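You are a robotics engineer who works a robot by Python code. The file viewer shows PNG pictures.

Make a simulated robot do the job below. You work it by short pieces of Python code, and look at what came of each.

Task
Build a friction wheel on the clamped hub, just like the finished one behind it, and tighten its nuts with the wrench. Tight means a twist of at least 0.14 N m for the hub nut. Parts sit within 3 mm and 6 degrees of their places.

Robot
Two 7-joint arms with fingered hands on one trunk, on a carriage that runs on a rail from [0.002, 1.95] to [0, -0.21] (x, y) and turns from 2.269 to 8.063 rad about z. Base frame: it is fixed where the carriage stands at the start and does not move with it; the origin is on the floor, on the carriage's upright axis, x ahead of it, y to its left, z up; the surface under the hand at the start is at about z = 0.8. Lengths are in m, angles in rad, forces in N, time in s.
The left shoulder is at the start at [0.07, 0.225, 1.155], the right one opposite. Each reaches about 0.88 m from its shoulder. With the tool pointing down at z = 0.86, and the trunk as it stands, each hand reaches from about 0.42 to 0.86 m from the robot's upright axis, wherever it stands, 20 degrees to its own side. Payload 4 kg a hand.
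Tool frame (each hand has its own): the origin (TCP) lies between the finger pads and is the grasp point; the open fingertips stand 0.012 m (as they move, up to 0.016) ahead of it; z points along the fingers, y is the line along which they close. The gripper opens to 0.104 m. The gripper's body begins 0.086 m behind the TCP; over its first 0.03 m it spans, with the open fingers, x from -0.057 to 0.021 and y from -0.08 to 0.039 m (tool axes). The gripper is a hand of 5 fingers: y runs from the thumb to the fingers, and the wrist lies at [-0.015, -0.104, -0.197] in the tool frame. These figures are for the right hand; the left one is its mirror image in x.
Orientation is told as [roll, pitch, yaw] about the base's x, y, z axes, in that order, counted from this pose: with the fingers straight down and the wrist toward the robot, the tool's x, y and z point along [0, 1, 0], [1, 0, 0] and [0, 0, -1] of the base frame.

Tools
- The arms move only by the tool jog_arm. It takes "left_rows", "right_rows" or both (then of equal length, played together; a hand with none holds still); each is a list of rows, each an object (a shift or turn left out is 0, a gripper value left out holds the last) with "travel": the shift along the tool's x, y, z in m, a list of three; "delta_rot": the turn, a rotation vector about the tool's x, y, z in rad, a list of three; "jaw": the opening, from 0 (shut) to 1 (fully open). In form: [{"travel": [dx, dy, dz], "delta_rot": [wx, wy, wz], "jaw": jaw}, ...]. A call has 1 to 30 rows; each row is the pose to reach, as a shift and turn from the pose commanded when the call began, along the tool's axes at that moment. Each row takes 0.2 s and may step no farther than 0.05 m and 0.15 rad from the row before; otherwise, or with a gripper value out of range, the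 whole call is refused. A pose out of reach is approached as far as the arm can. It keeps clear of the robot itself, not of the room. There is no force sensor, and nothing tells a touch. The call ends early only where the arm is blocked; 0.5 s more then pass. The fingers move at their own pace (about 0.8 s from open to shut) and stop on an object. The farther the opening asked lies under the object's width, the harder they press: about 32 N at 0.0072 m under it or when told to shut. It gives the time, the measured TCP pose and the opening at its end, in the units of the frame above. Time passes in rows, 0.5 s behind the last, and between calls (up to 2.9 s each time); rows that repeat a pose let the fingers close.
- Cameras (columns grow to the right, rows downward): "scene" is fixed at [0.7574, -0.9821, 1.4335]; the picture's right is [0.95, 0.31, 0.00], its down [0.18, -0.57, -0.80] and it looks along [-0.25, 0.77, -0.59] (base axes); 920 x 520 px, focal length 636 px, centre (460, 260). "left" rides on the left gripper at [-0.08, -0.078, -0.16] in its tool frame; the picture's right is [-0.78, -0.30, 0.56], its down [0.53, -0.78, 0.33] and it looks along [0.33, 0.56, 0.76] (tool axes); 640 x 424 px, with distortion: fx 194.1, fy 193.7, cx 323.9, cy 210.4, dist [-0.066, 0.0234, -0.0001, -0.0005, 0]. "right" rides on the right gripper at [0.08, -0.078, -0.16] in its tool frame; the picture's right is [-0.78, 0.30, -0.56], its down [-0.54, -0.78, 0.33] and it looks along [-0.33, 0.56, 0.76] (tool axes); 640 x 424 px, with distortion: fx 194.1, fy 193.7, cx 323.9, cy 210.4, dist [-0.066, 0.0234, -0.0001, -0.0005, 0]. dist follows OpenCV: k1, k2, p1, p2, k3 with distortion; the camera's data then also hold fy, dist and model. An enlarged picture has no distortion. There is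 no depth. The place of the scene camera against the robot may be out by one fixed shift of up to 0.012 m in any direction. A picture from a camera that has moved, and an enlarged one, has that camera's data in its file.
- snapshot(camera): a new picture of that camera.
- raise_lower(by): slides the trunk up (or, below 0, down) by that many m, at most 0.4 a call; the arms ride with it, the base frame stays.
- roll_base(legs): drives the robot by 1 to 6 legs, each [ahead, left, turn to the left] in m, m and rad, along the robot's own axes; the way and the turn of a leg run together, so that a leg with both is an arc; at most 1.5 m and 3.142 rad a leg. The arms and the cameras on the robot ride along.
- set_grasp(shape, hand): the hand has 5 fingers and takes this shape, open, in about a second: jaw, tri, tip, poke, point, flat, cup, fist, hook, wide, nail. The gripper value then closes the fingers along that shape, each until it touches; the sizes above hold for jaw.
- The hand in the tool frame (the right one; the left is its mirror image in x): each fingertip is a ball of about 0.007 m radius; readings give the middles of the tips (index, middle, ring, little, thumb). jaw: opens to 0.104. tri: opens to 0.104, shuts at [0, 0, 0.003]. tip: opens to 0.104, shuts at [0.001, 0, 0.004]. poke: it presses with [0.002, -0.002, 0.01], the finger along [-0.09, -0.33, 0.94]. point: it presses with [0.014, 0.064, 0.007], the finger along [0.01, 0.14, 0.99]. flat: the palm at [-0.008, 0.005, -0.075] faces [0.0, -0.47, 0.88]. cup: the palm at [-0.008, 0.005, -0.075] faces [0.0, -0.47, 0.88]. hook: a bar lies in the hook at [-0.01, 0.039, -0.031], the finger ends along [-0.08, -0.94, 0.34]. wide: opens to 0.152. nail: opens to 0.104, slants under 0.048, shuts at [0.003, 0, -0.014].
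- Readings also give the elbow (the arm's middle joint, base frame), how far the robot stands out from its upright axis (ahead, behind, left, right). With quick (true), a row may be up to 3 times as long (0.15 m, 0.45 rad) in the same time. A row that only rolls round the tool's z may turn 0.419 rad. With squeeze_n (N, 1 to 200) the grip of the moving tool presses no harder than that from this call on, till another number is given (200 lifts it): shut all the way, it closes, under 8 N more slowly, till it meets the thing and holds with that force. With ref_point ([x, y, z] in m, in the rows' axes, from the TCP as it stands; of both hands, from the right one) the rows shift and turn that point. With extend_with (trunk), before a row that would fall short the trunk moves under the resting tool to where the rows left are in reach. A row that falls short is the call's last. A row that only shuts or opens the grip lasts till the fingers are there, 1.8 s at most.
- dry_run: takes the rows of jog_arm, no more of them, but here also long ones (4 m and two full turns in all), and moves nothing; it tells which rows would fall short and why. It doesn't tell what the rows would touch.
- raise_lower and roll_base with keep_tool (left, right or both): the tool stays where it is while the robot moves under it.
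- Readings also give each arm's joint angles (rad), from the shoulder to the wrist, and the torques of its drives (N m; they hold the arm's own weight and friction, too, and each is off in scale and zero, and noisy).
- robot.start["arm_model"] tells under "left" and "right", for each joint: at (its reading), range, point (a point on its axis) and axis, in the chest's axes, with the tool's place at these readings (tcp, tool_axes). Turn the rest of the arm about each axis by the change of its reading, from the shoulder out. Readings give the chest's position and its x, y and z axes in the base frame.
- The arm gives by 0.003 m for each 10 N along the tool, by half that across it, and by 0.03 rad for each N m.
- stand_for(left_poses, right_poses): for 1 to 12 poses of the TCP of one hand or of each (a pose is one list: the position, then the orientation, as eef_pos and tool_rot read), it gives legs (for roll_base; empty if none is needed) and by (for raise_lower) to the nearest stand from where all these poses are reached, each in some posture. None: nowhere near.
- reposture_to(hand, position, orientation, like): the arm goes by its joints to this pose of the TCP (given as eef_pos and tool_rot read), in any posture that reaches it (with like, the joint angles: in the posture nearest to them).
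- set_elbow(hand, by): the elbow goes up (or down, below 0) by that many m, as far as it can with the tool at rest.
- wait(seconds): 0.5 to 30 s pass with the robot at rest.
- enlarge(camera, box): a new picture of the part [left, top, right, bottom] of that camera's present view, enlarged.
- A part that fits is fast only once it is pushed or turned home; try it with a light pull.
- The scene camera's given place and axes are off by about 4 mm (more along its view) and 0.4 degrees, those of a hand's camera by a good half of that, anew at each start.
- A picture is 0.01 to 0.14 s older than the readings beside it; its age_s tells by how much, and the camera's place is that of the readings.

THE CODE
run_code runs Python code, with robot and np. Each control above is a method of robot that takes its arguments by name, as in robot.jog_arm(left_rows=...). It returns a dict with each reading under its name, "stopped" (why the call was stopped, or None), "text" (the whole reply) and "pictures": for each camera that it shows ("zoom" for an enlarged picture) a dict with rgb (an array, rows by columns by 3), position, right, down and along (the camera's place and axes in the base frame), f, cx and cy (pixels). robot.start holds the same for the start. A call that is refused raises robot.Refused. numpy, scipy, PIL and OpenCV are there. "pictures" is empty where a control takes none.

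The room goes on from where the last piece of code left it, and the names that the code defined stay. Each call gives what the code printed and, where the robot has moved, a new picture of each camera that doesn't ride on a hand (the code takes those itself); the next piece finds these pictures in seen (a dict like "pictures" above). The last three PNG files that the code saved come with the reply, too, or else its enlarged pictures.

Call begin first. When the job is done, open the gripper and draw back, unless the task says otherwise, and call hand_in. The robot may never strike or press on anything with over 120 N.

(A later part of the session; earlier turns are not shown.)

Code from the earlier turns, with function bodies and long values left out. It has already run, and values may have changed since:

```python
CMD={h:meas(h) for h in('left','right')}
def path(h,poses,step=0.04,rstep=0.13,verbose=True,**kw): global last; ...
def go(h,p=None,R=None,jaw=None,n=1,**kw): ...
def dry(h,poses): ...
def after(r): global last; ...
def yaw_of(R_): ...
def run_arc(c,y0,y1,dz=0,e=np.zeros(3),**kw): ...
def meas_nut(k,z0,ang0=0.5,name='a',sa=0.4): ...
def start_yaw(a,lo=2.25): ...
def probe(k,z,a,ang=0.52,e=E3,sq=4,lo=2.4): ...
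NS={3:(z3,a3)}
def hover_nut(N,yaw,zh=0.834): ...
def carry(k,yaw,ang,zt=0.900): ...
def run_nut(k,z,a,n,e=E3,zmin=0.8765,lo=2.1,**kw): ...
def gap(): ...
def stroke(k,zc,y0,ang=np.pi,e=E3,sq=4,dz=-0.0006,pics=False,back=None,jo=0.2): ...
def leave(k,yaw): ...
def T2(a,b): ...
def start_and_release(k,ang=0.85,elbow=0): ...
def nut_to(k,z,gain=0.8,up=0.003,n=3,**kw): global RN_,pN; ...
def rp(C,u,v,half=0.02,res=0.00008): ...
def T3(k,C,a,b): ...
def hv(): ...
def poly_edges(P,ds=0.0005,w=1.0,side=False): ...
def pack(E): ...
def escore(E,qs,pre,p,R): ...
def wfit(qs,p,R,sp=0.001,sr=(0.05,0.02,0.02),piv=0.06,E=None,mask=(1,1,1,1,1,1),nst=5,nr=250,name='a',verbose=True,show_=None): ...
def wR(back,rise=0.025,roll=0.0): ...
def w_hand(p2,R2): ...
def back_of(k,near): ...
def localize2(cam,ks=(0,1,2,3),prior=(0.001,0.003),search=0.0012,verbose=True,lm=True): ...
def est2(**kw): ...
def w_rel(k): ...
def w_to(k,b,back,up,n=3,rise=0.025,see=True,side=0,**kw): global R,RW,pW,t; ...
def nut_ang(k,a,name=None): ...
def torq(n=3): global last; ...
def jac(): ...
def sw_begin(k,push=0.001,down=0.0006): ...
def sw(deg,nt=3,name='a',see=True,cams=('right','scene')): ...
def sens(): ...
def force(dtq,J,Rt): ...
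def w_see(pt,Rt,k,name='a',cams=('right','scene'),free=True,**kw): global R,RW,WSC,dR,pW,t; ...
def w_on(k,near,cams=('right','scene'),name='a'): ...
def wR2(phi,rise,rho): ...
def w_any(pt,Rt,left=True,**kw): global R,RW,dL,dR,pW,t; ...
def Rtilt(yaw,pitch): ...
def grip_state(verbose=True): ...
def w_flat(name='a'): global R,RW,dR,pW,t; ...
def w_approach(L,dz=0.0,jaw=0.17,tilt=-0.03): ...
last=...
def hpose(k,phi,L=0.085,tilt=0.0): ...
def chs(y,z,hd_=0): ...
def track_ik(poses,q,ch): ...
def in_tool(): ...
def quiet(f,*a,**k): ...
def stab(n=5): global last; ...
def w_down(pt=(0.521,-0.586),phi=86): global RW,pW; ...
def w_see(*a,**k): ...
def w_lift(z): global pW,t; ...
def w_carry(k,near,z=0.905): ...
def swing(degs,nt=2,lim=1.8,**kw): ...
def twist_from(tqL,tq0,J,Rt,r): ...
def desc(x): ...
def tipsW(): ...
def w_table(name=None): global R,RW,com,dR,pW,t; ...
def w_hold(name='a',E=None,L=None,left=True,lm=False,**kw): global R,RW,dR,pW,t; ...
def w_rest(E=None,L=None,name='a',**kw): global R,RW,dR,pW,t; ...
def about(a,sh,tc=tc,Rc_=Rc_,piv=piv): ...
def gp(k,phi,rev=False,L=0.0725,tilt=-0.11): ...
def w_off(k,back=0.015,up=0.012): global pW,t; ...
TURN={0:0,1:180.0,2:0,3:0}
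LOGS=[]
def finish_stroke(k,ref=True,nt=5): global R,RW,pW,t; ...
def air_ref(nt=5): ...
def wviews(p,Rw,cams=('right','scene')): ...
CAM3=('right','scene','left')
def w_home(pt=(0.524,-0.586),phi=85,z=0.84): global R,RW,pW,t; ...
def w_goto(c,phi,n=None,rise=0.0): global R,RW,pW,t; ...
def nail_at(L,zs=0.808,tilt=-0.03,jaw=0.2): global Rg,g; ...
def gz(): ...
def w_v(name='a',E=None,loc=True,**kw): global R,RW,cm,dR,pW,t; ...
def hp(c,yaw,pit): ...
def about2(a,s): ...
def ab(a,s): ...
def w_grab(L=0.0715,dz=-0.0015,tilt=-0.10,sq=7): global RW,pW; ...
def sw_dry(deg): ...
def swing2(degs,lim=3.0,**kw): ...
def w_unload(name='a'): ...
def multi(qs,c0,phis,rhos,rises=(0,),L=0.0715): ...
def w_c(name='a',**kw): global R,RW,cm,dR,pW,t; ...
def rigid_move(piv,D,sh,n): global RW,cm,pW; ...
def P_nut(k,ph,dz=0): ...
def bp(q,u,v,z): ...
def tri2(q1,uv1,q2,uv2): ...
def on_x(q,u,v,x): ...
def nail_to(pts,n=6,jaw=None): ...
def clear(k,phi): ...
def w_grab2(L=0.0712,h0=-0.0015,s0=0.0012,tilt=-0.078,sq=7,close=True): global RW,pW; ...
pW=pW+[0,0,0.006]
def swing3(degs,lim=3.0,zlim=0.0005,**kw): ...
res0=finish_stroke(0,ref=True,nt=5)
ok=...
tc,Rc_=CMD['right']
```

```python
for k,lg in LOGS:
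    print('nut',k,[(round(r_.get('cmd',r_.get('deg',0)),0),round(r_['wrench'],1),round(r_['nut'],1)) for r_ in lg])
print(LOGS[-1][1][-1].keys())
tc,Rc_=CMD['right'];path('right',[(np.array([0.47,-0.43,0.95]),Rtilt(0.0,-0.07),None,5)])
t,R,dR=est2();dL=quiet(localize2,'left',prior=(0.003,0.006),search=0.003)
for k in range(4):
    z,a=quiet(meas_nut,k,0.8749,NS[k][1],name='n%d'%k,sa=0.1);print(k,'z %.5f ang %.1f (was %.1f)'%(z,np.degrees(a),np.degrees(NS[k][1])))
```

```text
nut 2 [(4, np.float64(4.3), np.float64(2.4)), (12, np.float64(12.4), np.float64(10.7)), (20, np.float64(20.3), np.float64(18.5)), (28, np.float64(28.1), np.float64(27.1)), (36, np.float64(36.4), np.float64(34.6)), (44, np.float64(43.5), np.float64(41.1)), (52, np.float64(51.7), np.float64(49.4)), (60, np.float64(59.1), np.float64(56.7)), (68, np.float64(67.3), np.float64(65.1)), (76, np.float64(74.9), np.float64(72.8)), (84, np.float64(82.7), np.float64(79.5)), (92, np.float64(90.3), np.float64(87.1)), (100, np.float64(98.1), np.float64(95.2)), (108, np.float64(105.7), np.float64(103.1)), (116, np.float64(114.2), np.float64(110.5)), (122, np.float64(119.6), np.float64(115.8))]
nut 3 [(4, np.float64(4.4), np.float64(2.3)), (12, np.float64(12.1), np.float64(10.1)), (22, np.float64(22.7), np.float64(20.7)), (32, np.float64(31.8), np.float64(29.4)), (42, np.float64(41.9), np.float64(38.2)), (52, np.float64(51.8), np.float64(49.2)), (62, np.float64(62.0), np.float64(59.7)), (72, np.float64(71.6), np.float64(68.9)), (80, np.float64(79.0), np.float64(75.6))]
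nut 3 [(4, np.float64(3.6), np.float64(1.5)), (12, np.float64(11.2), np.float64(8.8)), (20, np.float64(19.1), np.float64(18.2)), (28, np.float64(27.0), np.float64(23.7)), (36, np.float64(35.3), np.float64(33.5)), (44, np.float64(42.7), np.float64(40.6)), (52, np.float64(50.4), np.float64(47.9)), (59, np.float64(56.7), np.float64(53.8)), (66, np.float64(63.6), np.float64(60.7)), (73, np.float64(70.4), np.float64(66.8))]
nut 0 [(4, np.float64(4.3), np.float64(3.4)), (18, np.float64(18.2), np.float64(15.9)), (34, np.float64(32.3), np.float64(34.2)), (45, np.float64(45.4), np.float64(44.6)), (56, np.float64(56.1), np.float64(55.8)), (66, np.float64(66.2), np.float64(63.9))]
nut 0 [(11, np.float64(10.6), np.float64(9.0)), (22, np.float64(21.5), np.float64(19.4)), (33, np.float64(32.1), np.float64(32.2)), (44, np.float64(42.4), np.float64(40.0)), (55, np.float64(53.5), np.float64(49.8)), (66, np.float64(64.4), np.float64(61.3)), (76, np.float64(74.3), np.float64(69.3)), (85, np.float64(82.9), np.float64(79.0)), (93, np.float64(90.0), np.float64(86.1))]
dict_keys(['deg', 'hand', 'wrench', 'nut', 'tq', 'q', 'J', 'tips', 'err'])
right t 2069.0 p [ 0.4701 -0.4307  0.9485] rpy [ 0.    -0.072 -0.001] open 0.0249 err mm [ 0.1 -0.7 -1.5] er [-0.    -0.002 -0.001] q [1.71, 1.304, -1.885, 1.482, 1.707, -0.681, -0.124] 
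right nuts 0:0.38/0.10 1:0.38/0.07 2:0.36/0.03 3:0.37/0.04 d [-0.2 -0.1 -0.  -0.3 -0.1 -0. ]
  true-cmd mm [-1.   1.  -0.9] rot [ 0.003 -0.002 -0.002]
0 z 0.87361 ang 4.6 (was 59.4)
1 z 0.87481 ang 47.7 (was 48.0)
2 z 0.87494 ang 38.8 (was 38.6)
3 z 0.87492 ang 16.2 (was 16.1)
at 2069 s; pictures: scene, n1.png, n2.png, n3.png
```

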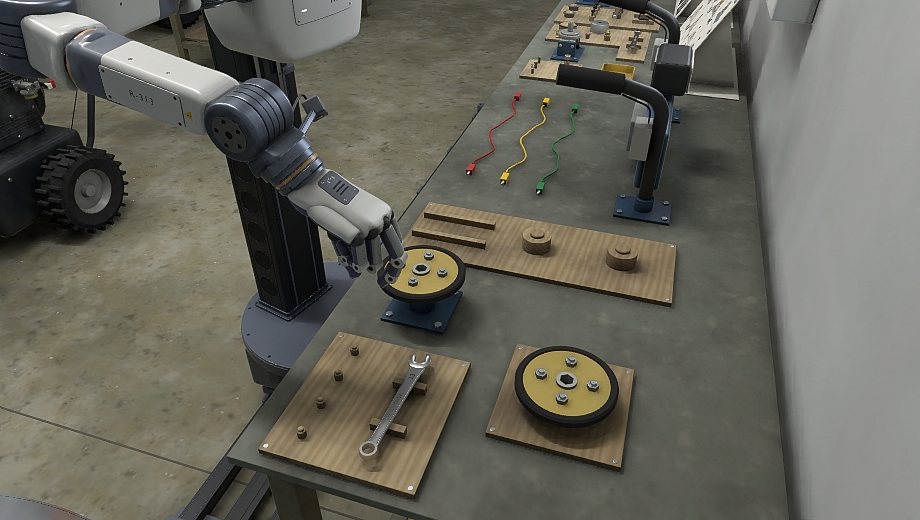

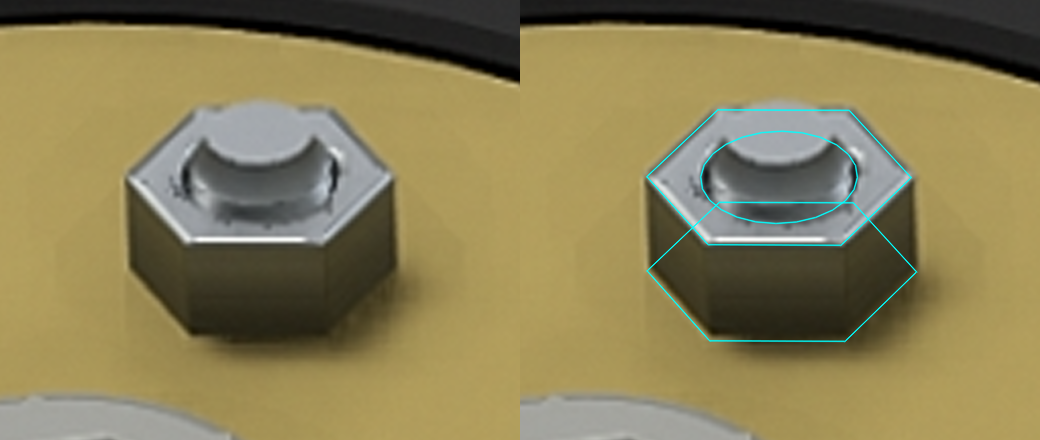

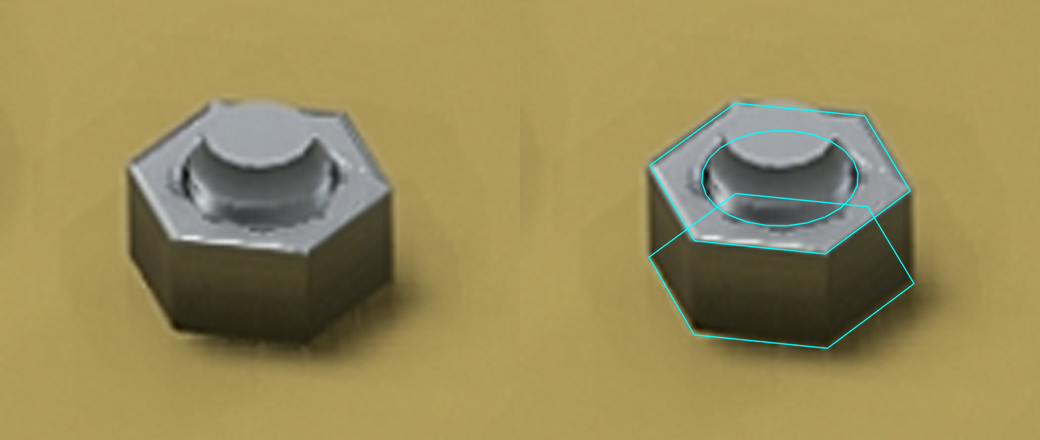

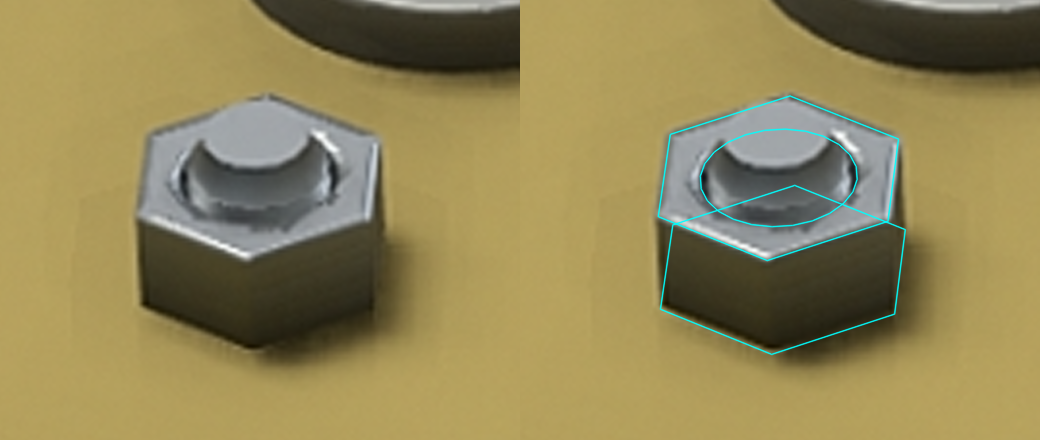

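```python
print(last['chest position'],last['robot x, y, heading'])
r=robot.raise_lower(by=1.29-last['chest position'][2]);after(r)
r=robot.roll_base(legs=[[0,0,0.254],[0,-0.366,0]]);after(r);print(r['text'])
```

```text
[-0.0001, 0.1766, 1.184] [-0.0008, 0.1758, -0.254]
time: 2074.0
left_eef_pos: [0.4754, -0.1434, 1.352]
left_tool_rot: [-0.001, 0.004, -0.845]
left_opening: 0.0076
left_shape: tri
left_fingertips: [[-0.0083, 0.0111, 0.0042], [0.0089, 0.0099, 0.0042], [0.0249, -0.0067, -0.0551], [0.0361, -0.0077, -0.062], [0.0001, -0.0113, 0.0023]]
left_joint angles: [2.152, 0.658, -1.494, 1.792, 1.897, -1.269, 0.386]
left_joint torques: [12.99, -1.3, 7.81, -2.94, -0.14, 0.56, 0.18]
left_elbow: [0.2981, 0.2269, 1.4435]
right_eef_pos: [0.6075, -0.6621, 1.0526]
right_tool_rot: [0.004, -0.071, 0.255]
right_opening: 0.025
right_shape: tri
right_fingertips: [[0.0092, 0.0192, 0.005], [-0.0091, 0.0203, 0.0038], [-0.0251, -0.007, -0.0556], [-0.0375, -0.0081, -0.0618], [0.0001, -0.0209, 0.0034]]
right_joint angles: [1.721, 1.302, -1.897, 1.478, 1.716, -0.681, -0.129]
right_joint torques: [11.82, -2.37, 9.37, -0.99, 0.32, 0.79, 0.01]
right_elbow: [0.1808, -0.7389, 1.2985]
trunk travel left (down, up): [-0.784, 0.156]
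robot x, y, heading: [-0.0008, -0.1935, 0.012]
stands out: [0.662, 0.228, 2.363, 0.612]
chest position: [0.0002, -0.196, 1.2899]
chest axes: [[1.0, 0.0094, -0.0003], [-0.0094, 1.0, 0.0029], [0.0004, -0.0029, 1.0]]
at 2074 s; pictures: scene
```

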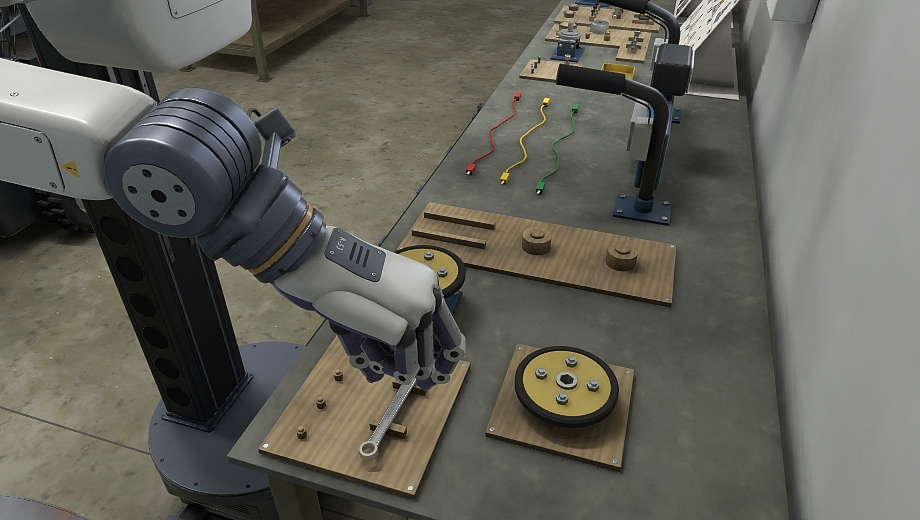

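```python
go('left',np.array([0.45,0.09,1.27]),Rtilt(-1.1,0.0),n=8)
dL=quiet(localize2,'left',prior=(0.005,0.01),search=0.005);print(dL)
path('right',[(np.array([0.53,-0.511,0.93]),Rtilt(-0.03,-0.078),0.22,8)])
print({p:round(clear(1,np.radians(p))*1000,1) for p in (123,100,80,63,50,40,30,20)})
def P_c(x,y,z,ph): return (np.array([x,y,z]),Rtilt(np.radians(ph+90),-0.078),None,1)
P=[P_c(0.53,-0.511,0.826,-92),P_c(0.53,-0.511,0.905,-92),P_c(0.55,-0.42,0.905,-50),P_c(0.55,-0.32,0.905,0),P_c(0.53,-0.23,0.905,40),P_nut(1,63,0.03),P_nut(1,63),P_nut(1,50),P_nut(1,35),P_nut(1,35,0.03),P_c(0.54,-0.35,0.905,60),P_c(0.525,-0.512,0.905,87),P_c(0.525,-0.512,0.826,87)]
print(dry('right',P)[:700]);print(last['right_elbow'])
```

```text
left t 2076.3 p [0.4495 0.0926 1.2709] rpy [ 0.001 -0.005 -1.096] open 0.0076 err mm [-0.5  2.6  0.9] er [-0.004 -0.003  0.004] q [1.925, 1.281, -1.436, 1.881, 2.098, -1.391, -0.41] 
[-0.0005  0.0001  0.0007 -0.0006 -0.0029  0.0042]
right t 2078.4 p [ 0.5309 -0.5069  0.9315] rpy [-0.004 -0.084 -0.024] open 0.0229 err mm [0.9 4.1 1.5] er [-0.004 -0.006  0.006] q [1.381, 1.204, -1.908, 1.99, 0.475, -0.81, 1.37] 
{123: np.float64(16.4), 100: np.float64(21.4), 80: np.float64(23.1), 63: np.float64(22.4), 50: np.float64(20.7), 40: np.float64(18.7), 30: np.float64(14.1), 20: np.float64(9.1)}
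every row is in reach
right fingertips at the last pose, as now bent (base frame): [[0.507, -0.517, 0.825], [0.508, -0.499, 0.825], [0.538, -0.484, 0.883], [0.54, -0.472, 0.889], [0.544, -0.509, 0.823]]
[0.2112, -0.726, 1.2581]
at 2078 s; pictures: scene, 10280_zoom.png, 10282_zoom.png, 10284_zoom.png
```

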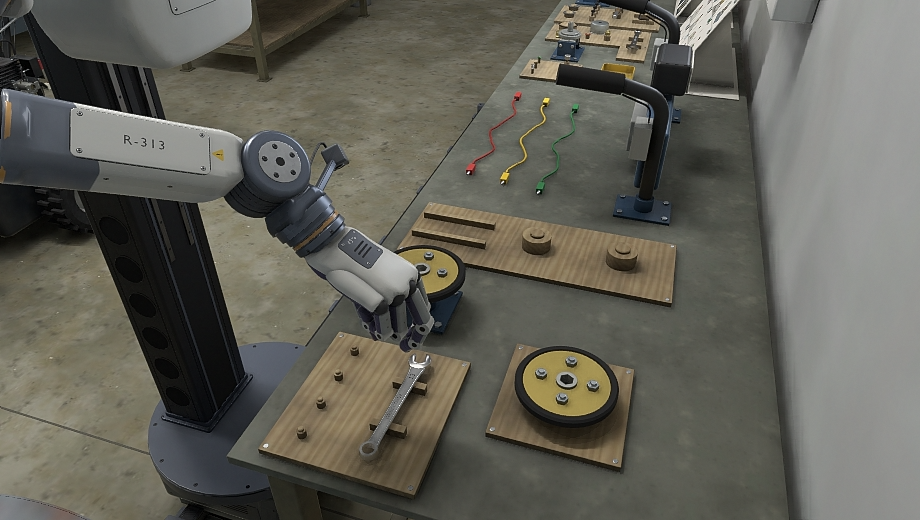

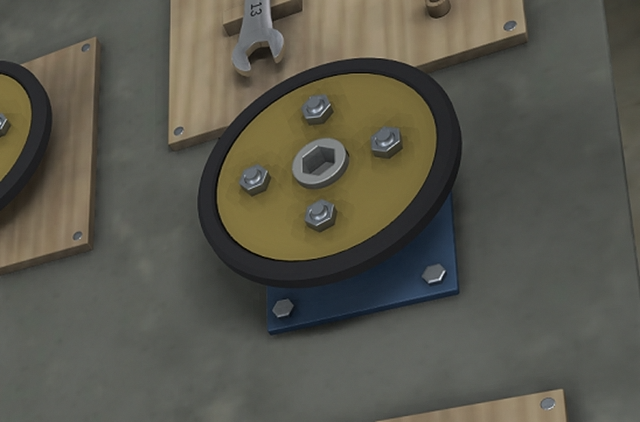

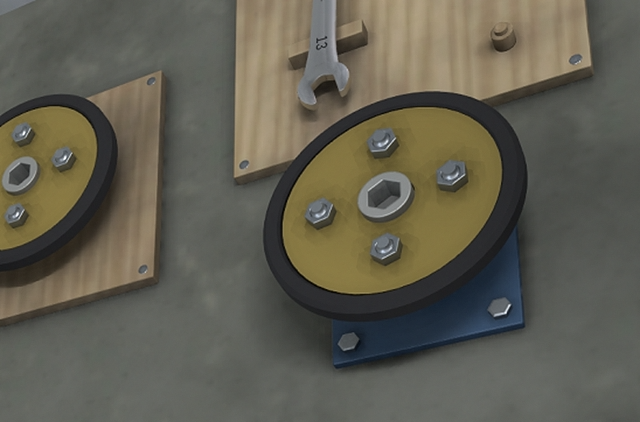

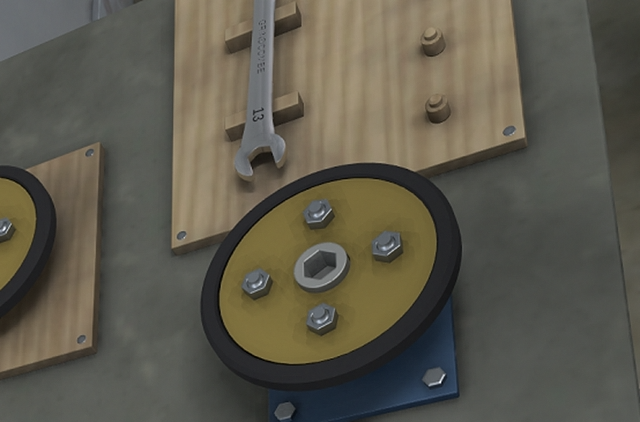

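```python
path('right',[(np.array([0.530,-0.511,0.842]),Rtilt(-0.035,-0.078),0.22,6)])
pW=np.array([0.5321,-0.4376,0.825]);RW=wR2(np.radians(-92),0,0)
quiet(w_flat);gz();print(pW)
w_grab2(h0=-0.0016)
```

```text
right t 2080.0 p [ 0.5314 -0.5057  0.8441] rpy [-0.003 -0.082 -0.033] open 0.0229 err mm [1.4 5.3 2.1] er [-0.003 -0.004  0.002] q [1.197, 1.091, -1.927, 1.82, 0.239, -0.724, 1.578] 
   t 2080 grip z 17.5 yaw -0.2 pitch 0.1 roll -3.7 tips [[60.3, 18.9, 17.5], [77.8, 19.0, 17.8], [69.6, -17.1, 16.3]]
[ 0.5322 -0.4376  0.8248]
   t 2082 grip z -1.4 yaw -0.1 pitch -0.0 roll -3.7 tips [[63.5, 18.1, -2.0], [81.8, 18.0, -1.2], [72.8, -17.5, -2.7]]
   t 2083 grip z -0.0 yaw -0.2 pitch -0.0 roll -3.6 tips [[61.8, 18.8, -0.7], [80.1, 18.7, 0.1], [71.1, -16.8, -1.3]]
   t 2084 grip z -0.9 yaw -0.1 pitch -0.1 roll -3.8 tips [[62.0, 19.0, -1.4], [80.3, 18.8, -0.6], [71.3, -16.6, -2.2]]
   t 2086 grip z -1.4 yaw -1.8 pitch 0.1 roll -3.6 tips [[62.2, 14.4, -1.5], [80.1, 14.5, -1.2], [71.3, -10.3, -1.5]]
opening 0.0111 [[0.0086, 0.0128, 0.0036], [-0.0093, 0.0124, 0.0033], [-0.0252, -0.007, -0.0631], [-0.0359, -0.0074, -0.0682], [0.0002, -0.0121, 0.0021]]
at 2086 s; pictures: scene, a.png
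```

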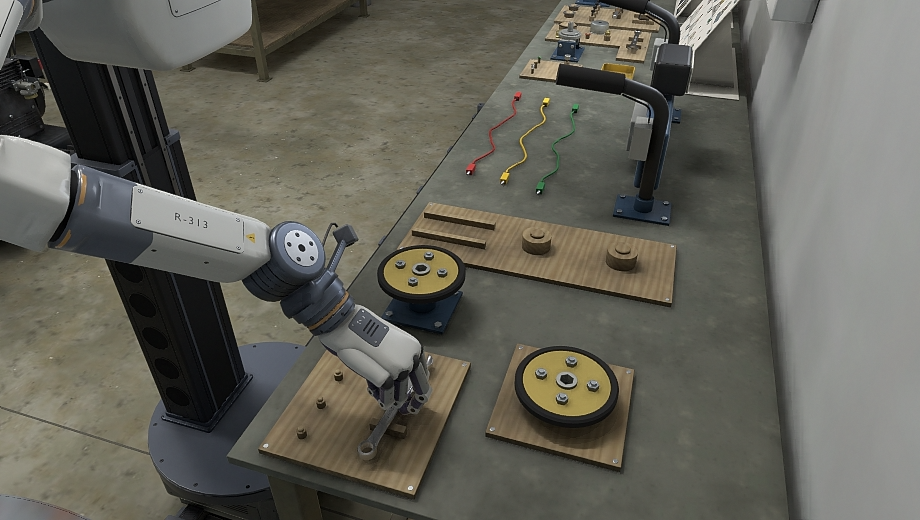

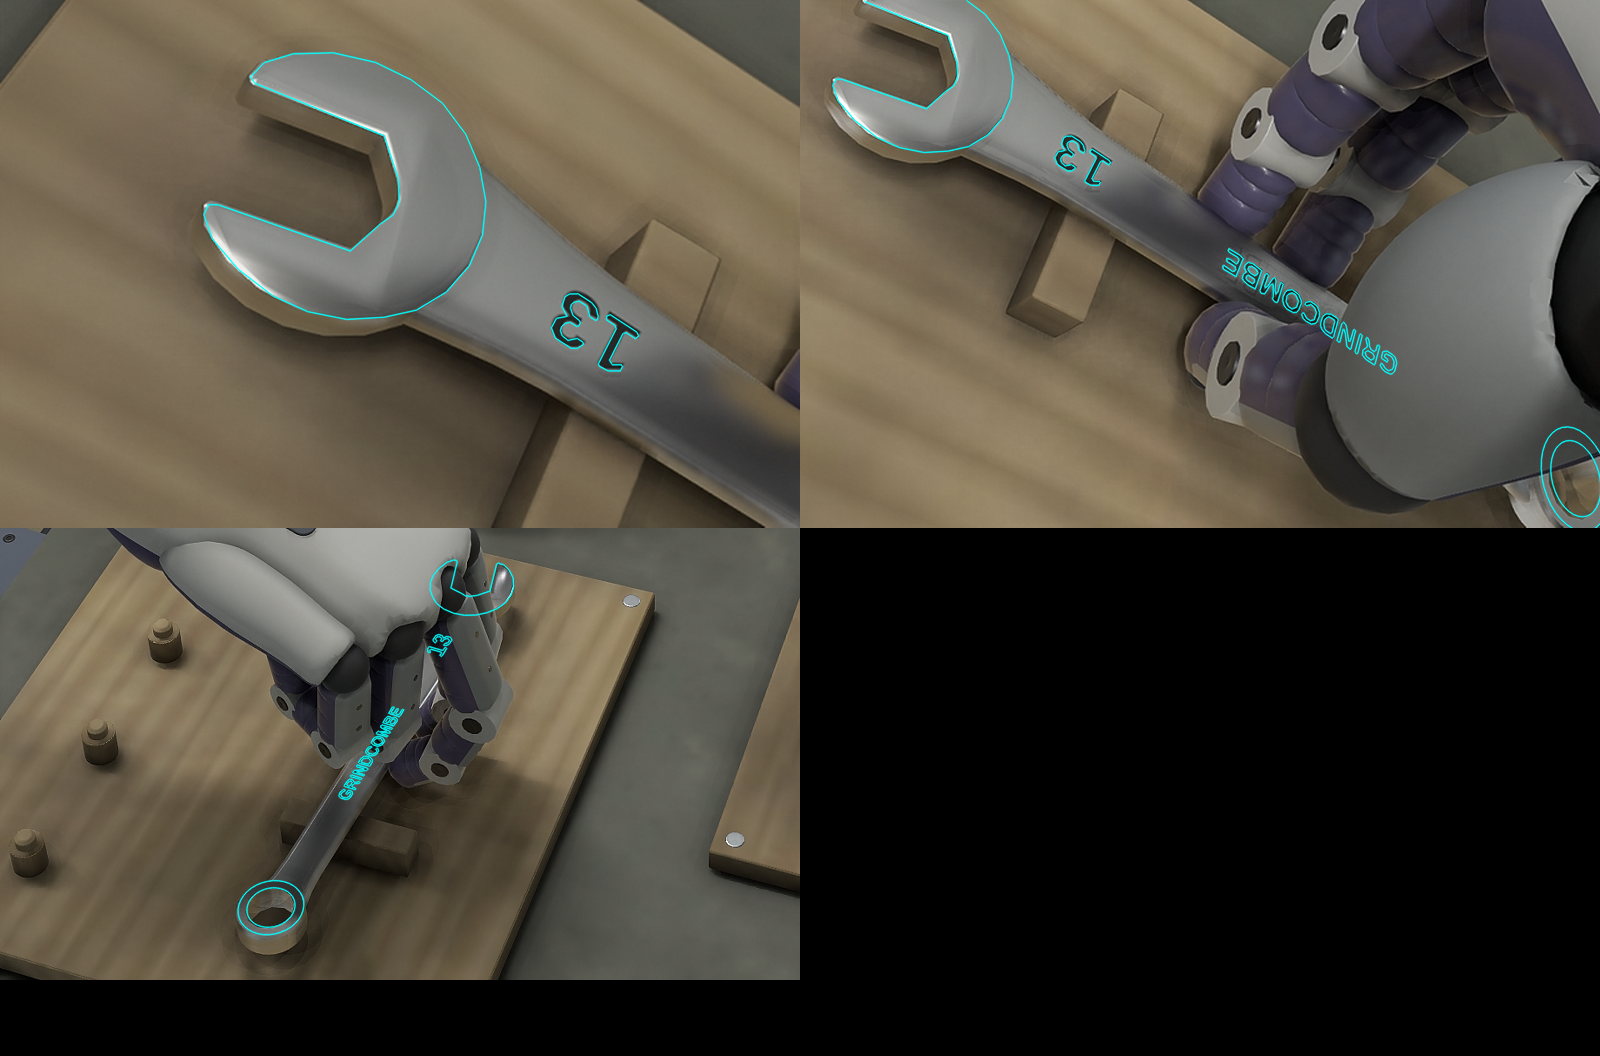

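```python
tc,Rc_=CMD['right']
path('right',[(tc,Rc_,0.0,1),(tc,Rc_,None,6),(tc+[0,0,0.006],Rc_,None,3)],squeeze_n=8,verbose=False);pW=pW+[0,0,0.006]
quiet(w_flat);gz();print(pW,last['right_opening'])
path('right',[(tc+[0,0,0.006],Rc_,None,10)],verbose=False)
quiet(w_flat);gz();print(pW,last['right_opening'])
```

```text
t 2089 grip z -1.3 yaw -0.2 pitch 0.2 roll -2.4 tips [[61.6, 13.1, -0.9], [79.8, 13.3, -2.5], [70.8, -10.3, -1.3]]
[ 0.5324 -0.4372  0.8298] 0.0113
   t 2091 grip z -1.3 yaw -0.2 pitch 0.2 roll -2.5 tips [[61.6, 13.1, -0.9], [79.8, 13.3, -2.5], [70.8, -10.3, -1.2]]
[ 0.5325 -0.4374  0.83  ] 0.0113
at 2091 s; pictures: scene, a.png
```

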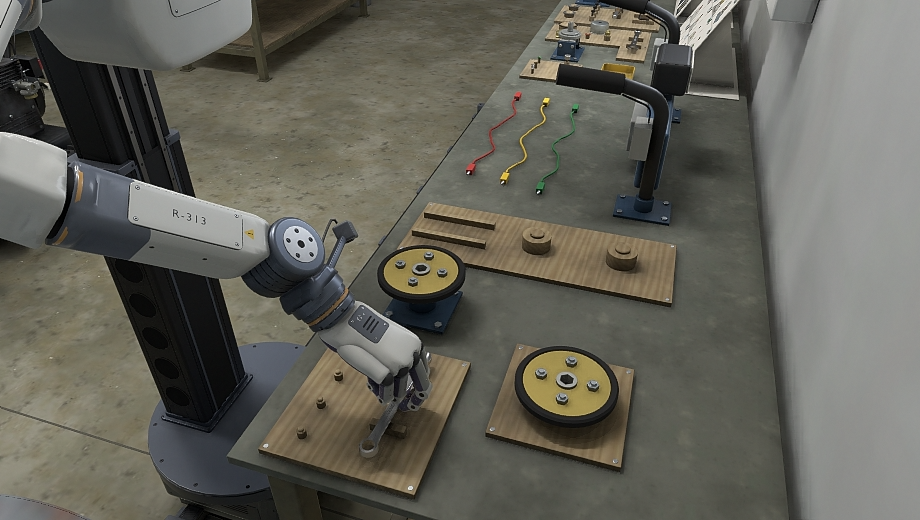

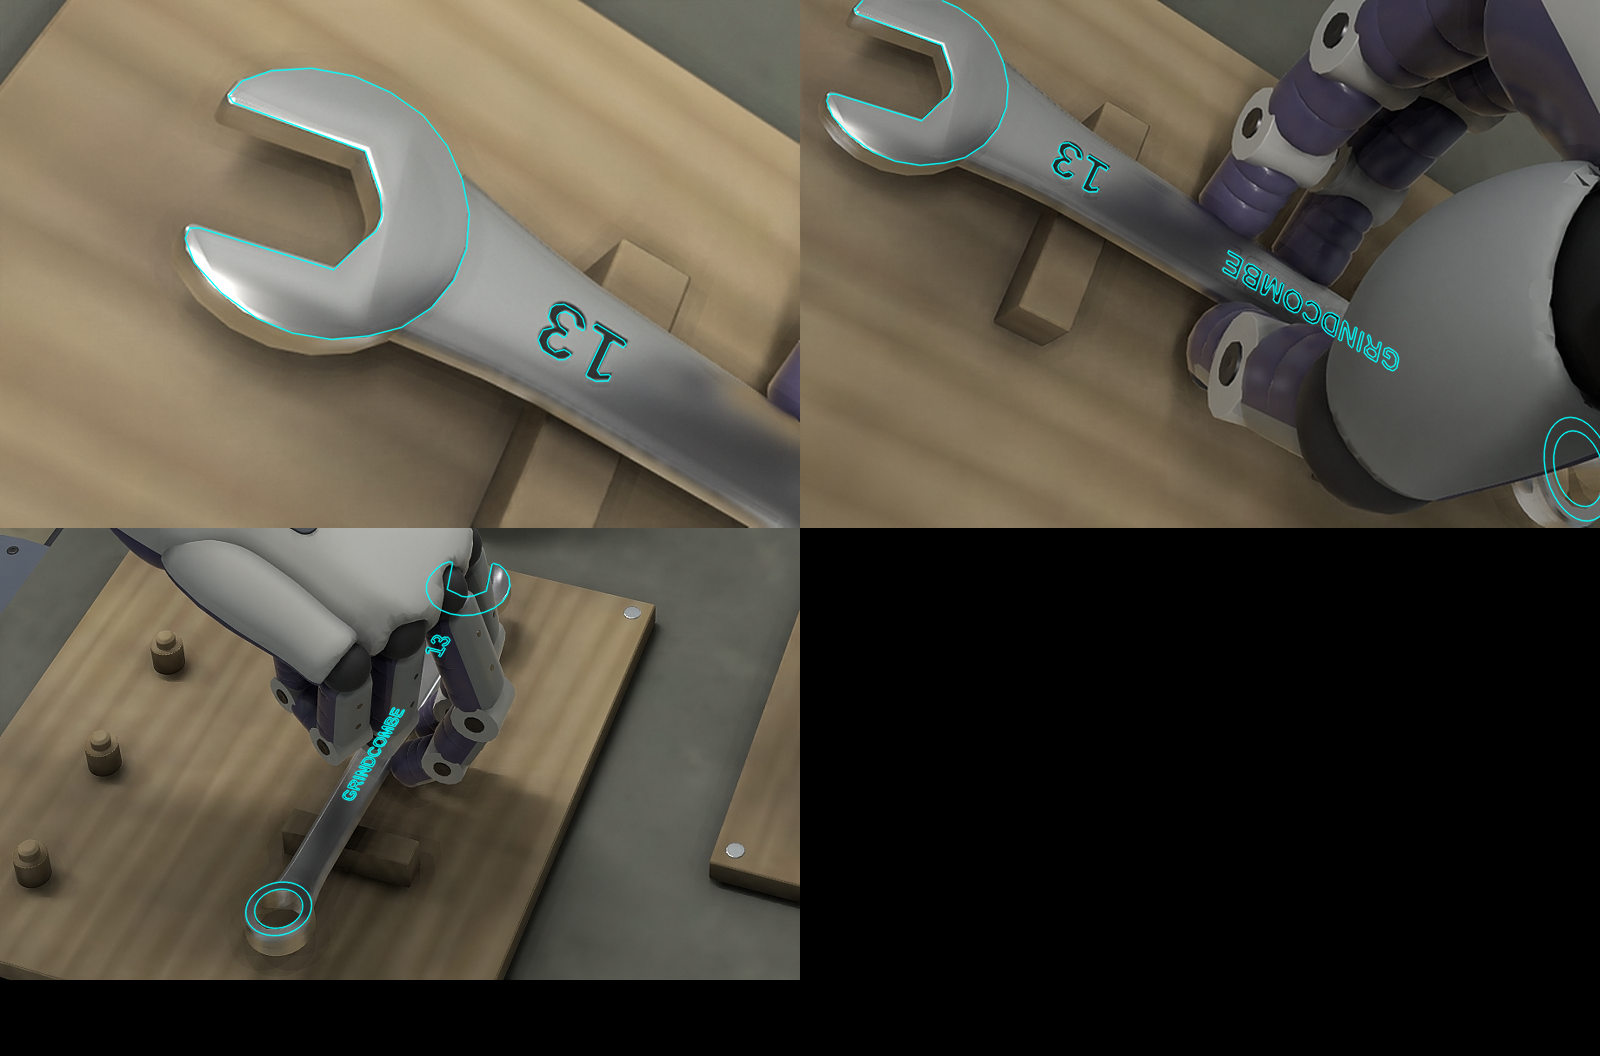

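```python
tx=dry('right',P[1:]).split('\n')[0];print(tx)
if 'every row' in tx:
    w_lift(0.905)
    ok=w_goto((0.55,-0.34,0.905),-5,n=18)
    if ok:
        w_carry(1,78);w_see(pW,RW,1);print(last['right_elbow'],last['right_joint angles'])
```

```text
every row is in reach
right t 2096.6 p [ 0.5484 -0.3367  0.9037] rpy [ 0.01  -0.039  1.486] open 0.012 err mm [-0.1  4.7  0.2] er [-0.001  0.002  0.003] q [1.342, 0.761, -1.801, 1.449, 2.129, -0.754, -1.152] 
   t 2100 jaw back 18.1 side 2.7 up 27.4 ang -0.8 | rise 1.9 roll -1.6 | grip z 0.2 yaw -1.0 pitch 1.1 roll -3.9 sc 0.87
[0.3975, -0.436, 1.1993] [1.302, 0.127, -1.724, 0.869, 2.131, -1.517, -2.025]
at 2100 s; pictures: scene, a.png
```

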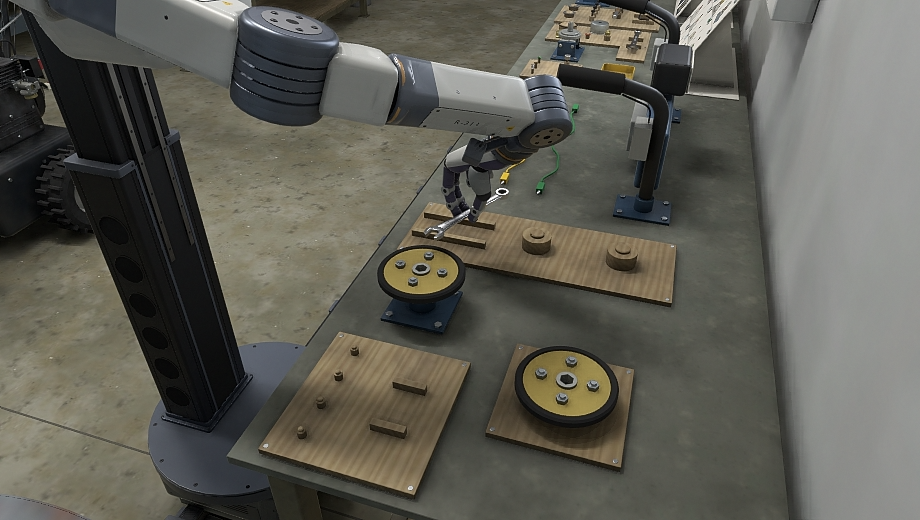

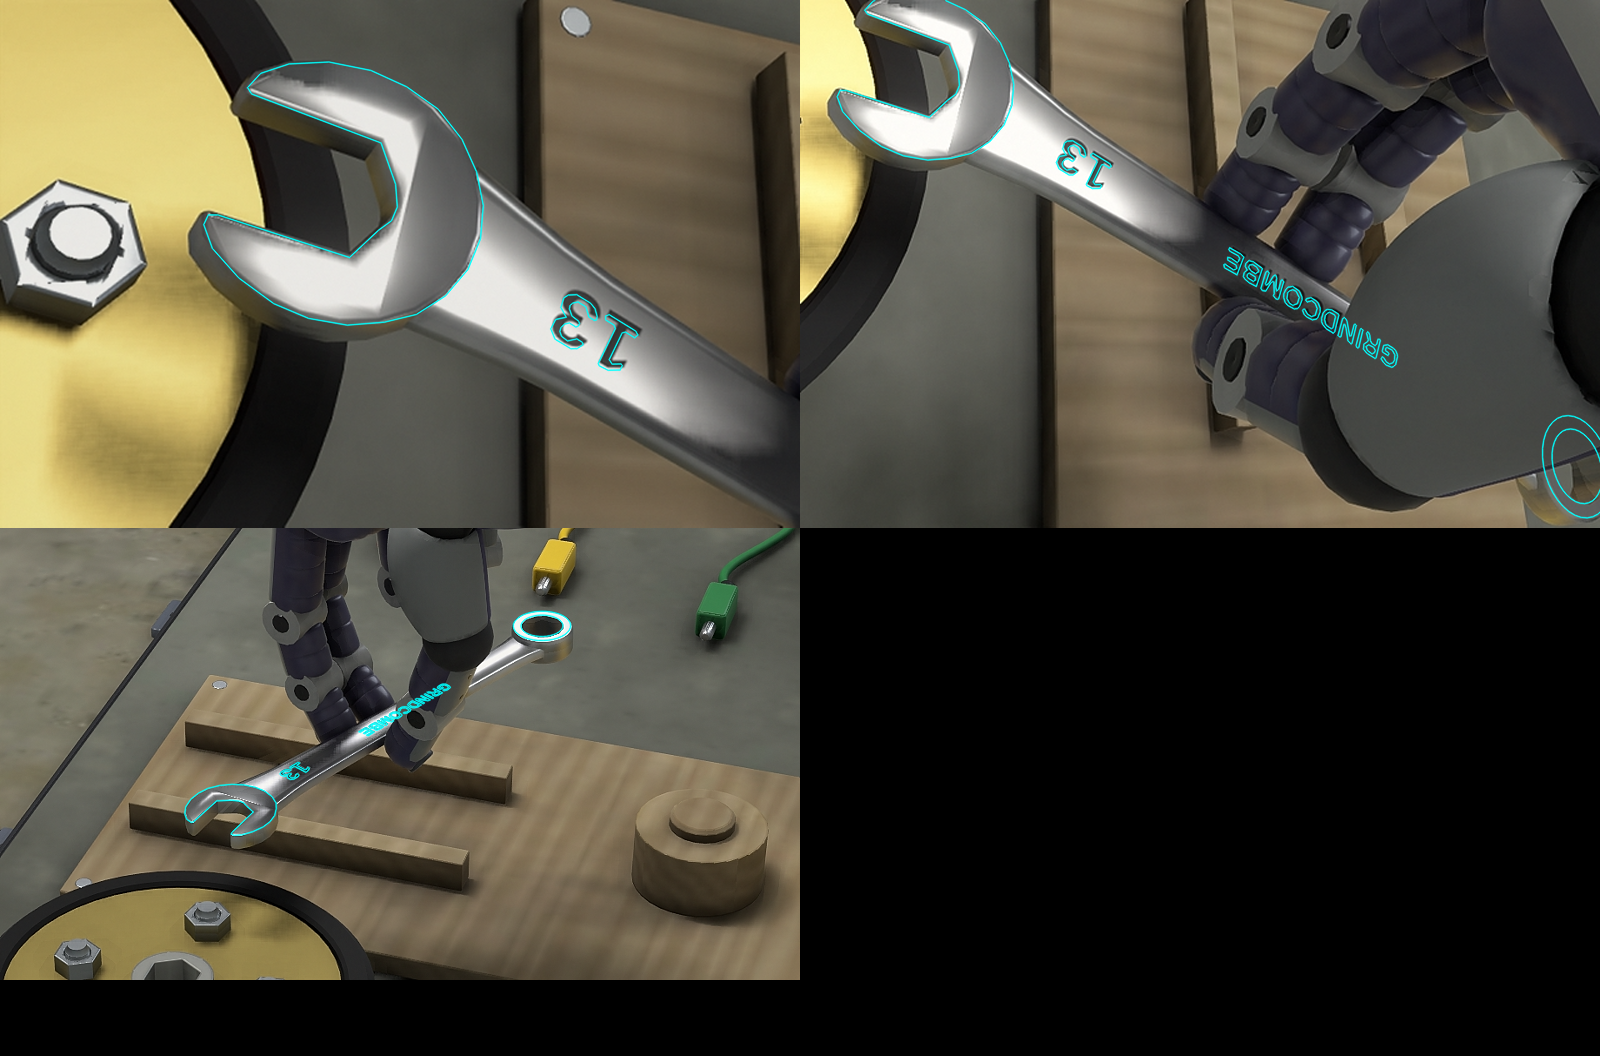

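```python
print(CAM3)
for i in range(2): w_see(pW,RW,1,cams=CAM3)
t_,R_,d_=est2();print(t_,t)
```

```text
('right', 'scene', 'left')
   t 2100 jaw back 18.6 side 3.0 up 27.0 ang -0.7 | rise 1.9 roll -1.5 | grip z 0.6 yaw -0.9 pitch 1.1 roll -3.8 sc 0.76
   t 2100 jaw back 18.5 side 2.9 up 27.1 ang -0.8 | rise 1.9 roll -1.6 | grip z 0.5 yaw -1.0 pitch 1.1 roll -4.0 sc 0.77
right nuts 0:0.41/0.08 1:0.45/0.02 2:0.39/0.15 3:0.36/0.07 d [ 0.2 -0.   0.3  0.5 -0.2 -0.9]
  true-cmd mm [-1.   3.8  1.4] rot [-0.003  0.001  0.004]
[ 0.521  -0.1978  0.9052] [ 0.521  -0.1978  0.9052]
at 2100 s; pictures: a.png
```

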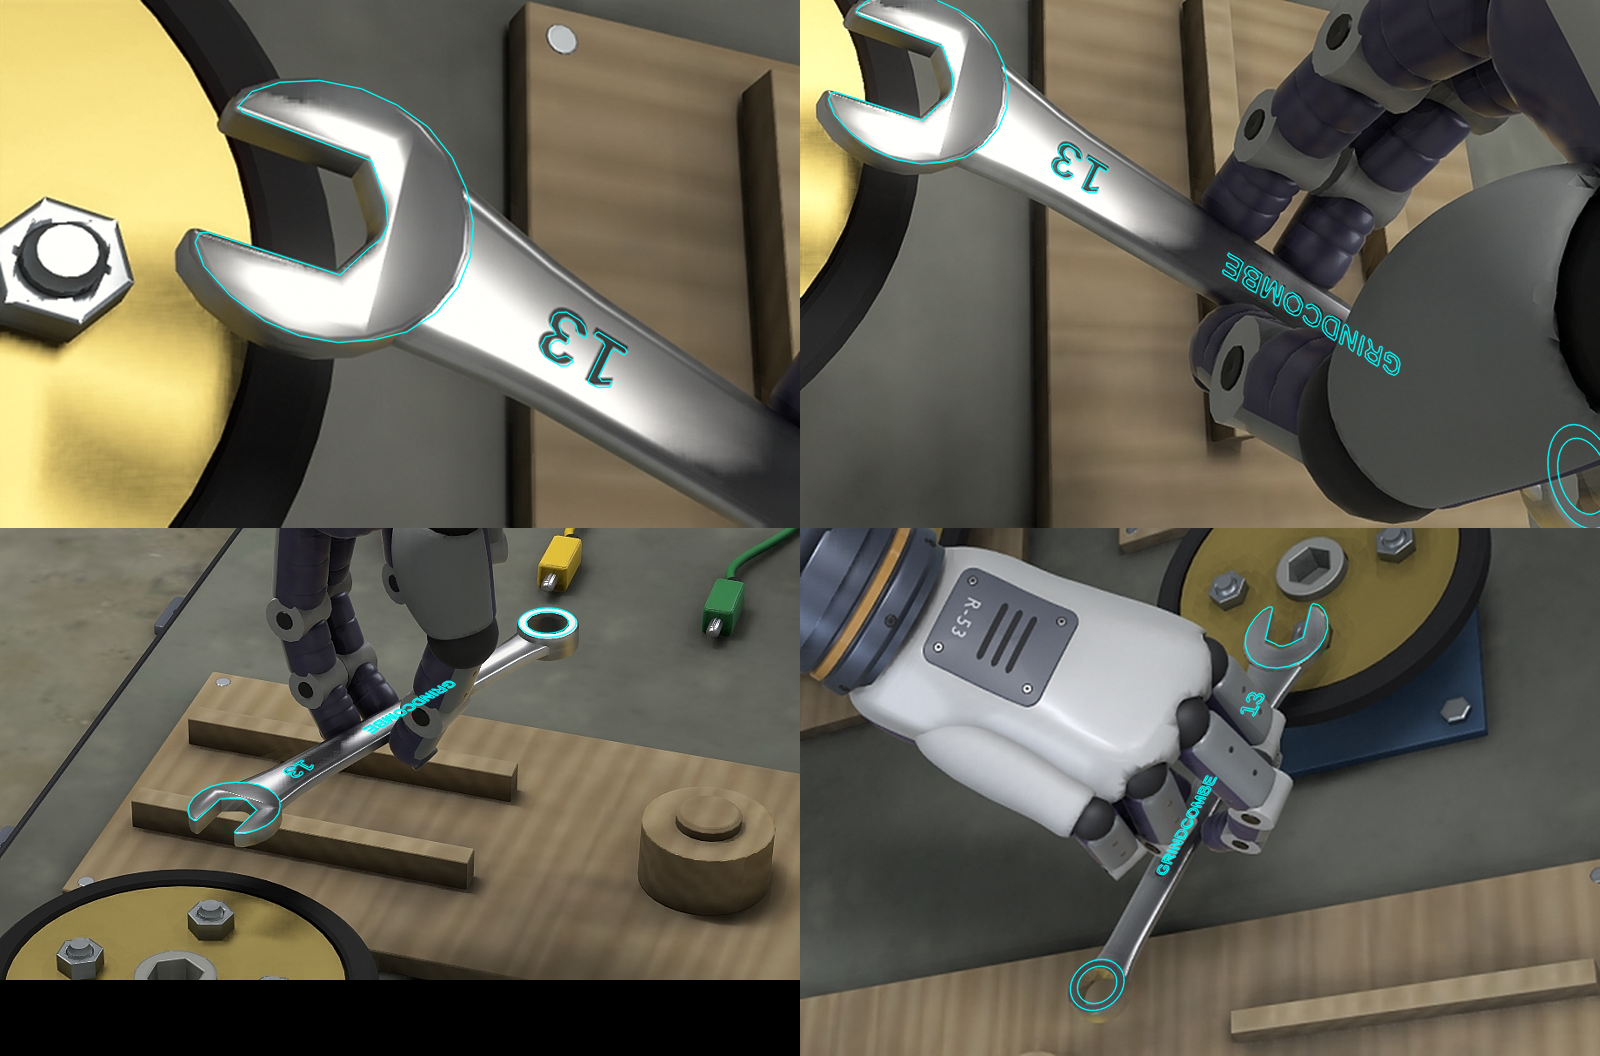

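```python
w_see(pW,RW,1,name=None)
r_=w_on(1,78);print(r_,WSC,last['right_opening'])
```

```text
t 2100 jaw back 18.0 side 2.7 up 27.5 ang -0.8 | rise 1.8 roll -1.8 | grip z 0.2 yaw -0.9 pitch 1.1 roll -4.1 sc 0.88
insert at 78.0
right t 2101.4 p [ 0.5235 -0.1985  0.8948] rpy [-0.012 -0.071  2.699] open 0.0119 err mm [-0.1  4.2  1.4] er [ 0.001 -0.001  0.007] q [1.274, 0.089, -1.716, 0.771, 2.135, -1.559, -2.089] 
   t 2101 jaw back 16.3 side -0.6 up 16.3 ang 0.4 | rise 2.2 roll -0.0 | grip z -1.1 yaw -0.7 pitch 1.6 roll -4.0 sc 1.02
right t 2102.5 p [ 0.5223 -0.2017  0.8784] rpy [ 0.002 -0.07   2.689] open 0.0116 err mm [-0.7  3.2  1. ] er [-0.001 -0.002  0.004] q [1.246, 0.073, -1.719, 0.728, 2.119, -1.557, -2.105] 
   t 2102 jaw back 13.4 side 0.2 up 2.3 ang 0.1 | rise 0.7 roll -0.8 | grip z -0.8 yaw -0.4 pitch 0.8 roll -4.9 sc 1.15
right t 2104.0 p [ 0.5198 -0.2137  0.8778] rpy [-0.007 -0.087  2.69 ] open 0.0116 err mm [-0.9  3.8  1.4] er [-0.003  0.002  0.007] q [1.262, 0.112, -1.752, 0.766, 2.166, -1.55, -2.122] 
   t 2104 jaw back 1.4 side 0.1 up -0.0 ang -0.1 | rise 1.6 roll 0.3 | grip z -0.9 yaw -0.6 pitch 1.3 roll -4.7 sc 1.05
True 1.0473827999036536 0.0116
at 2104 s; pictures: scene, a.png
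```

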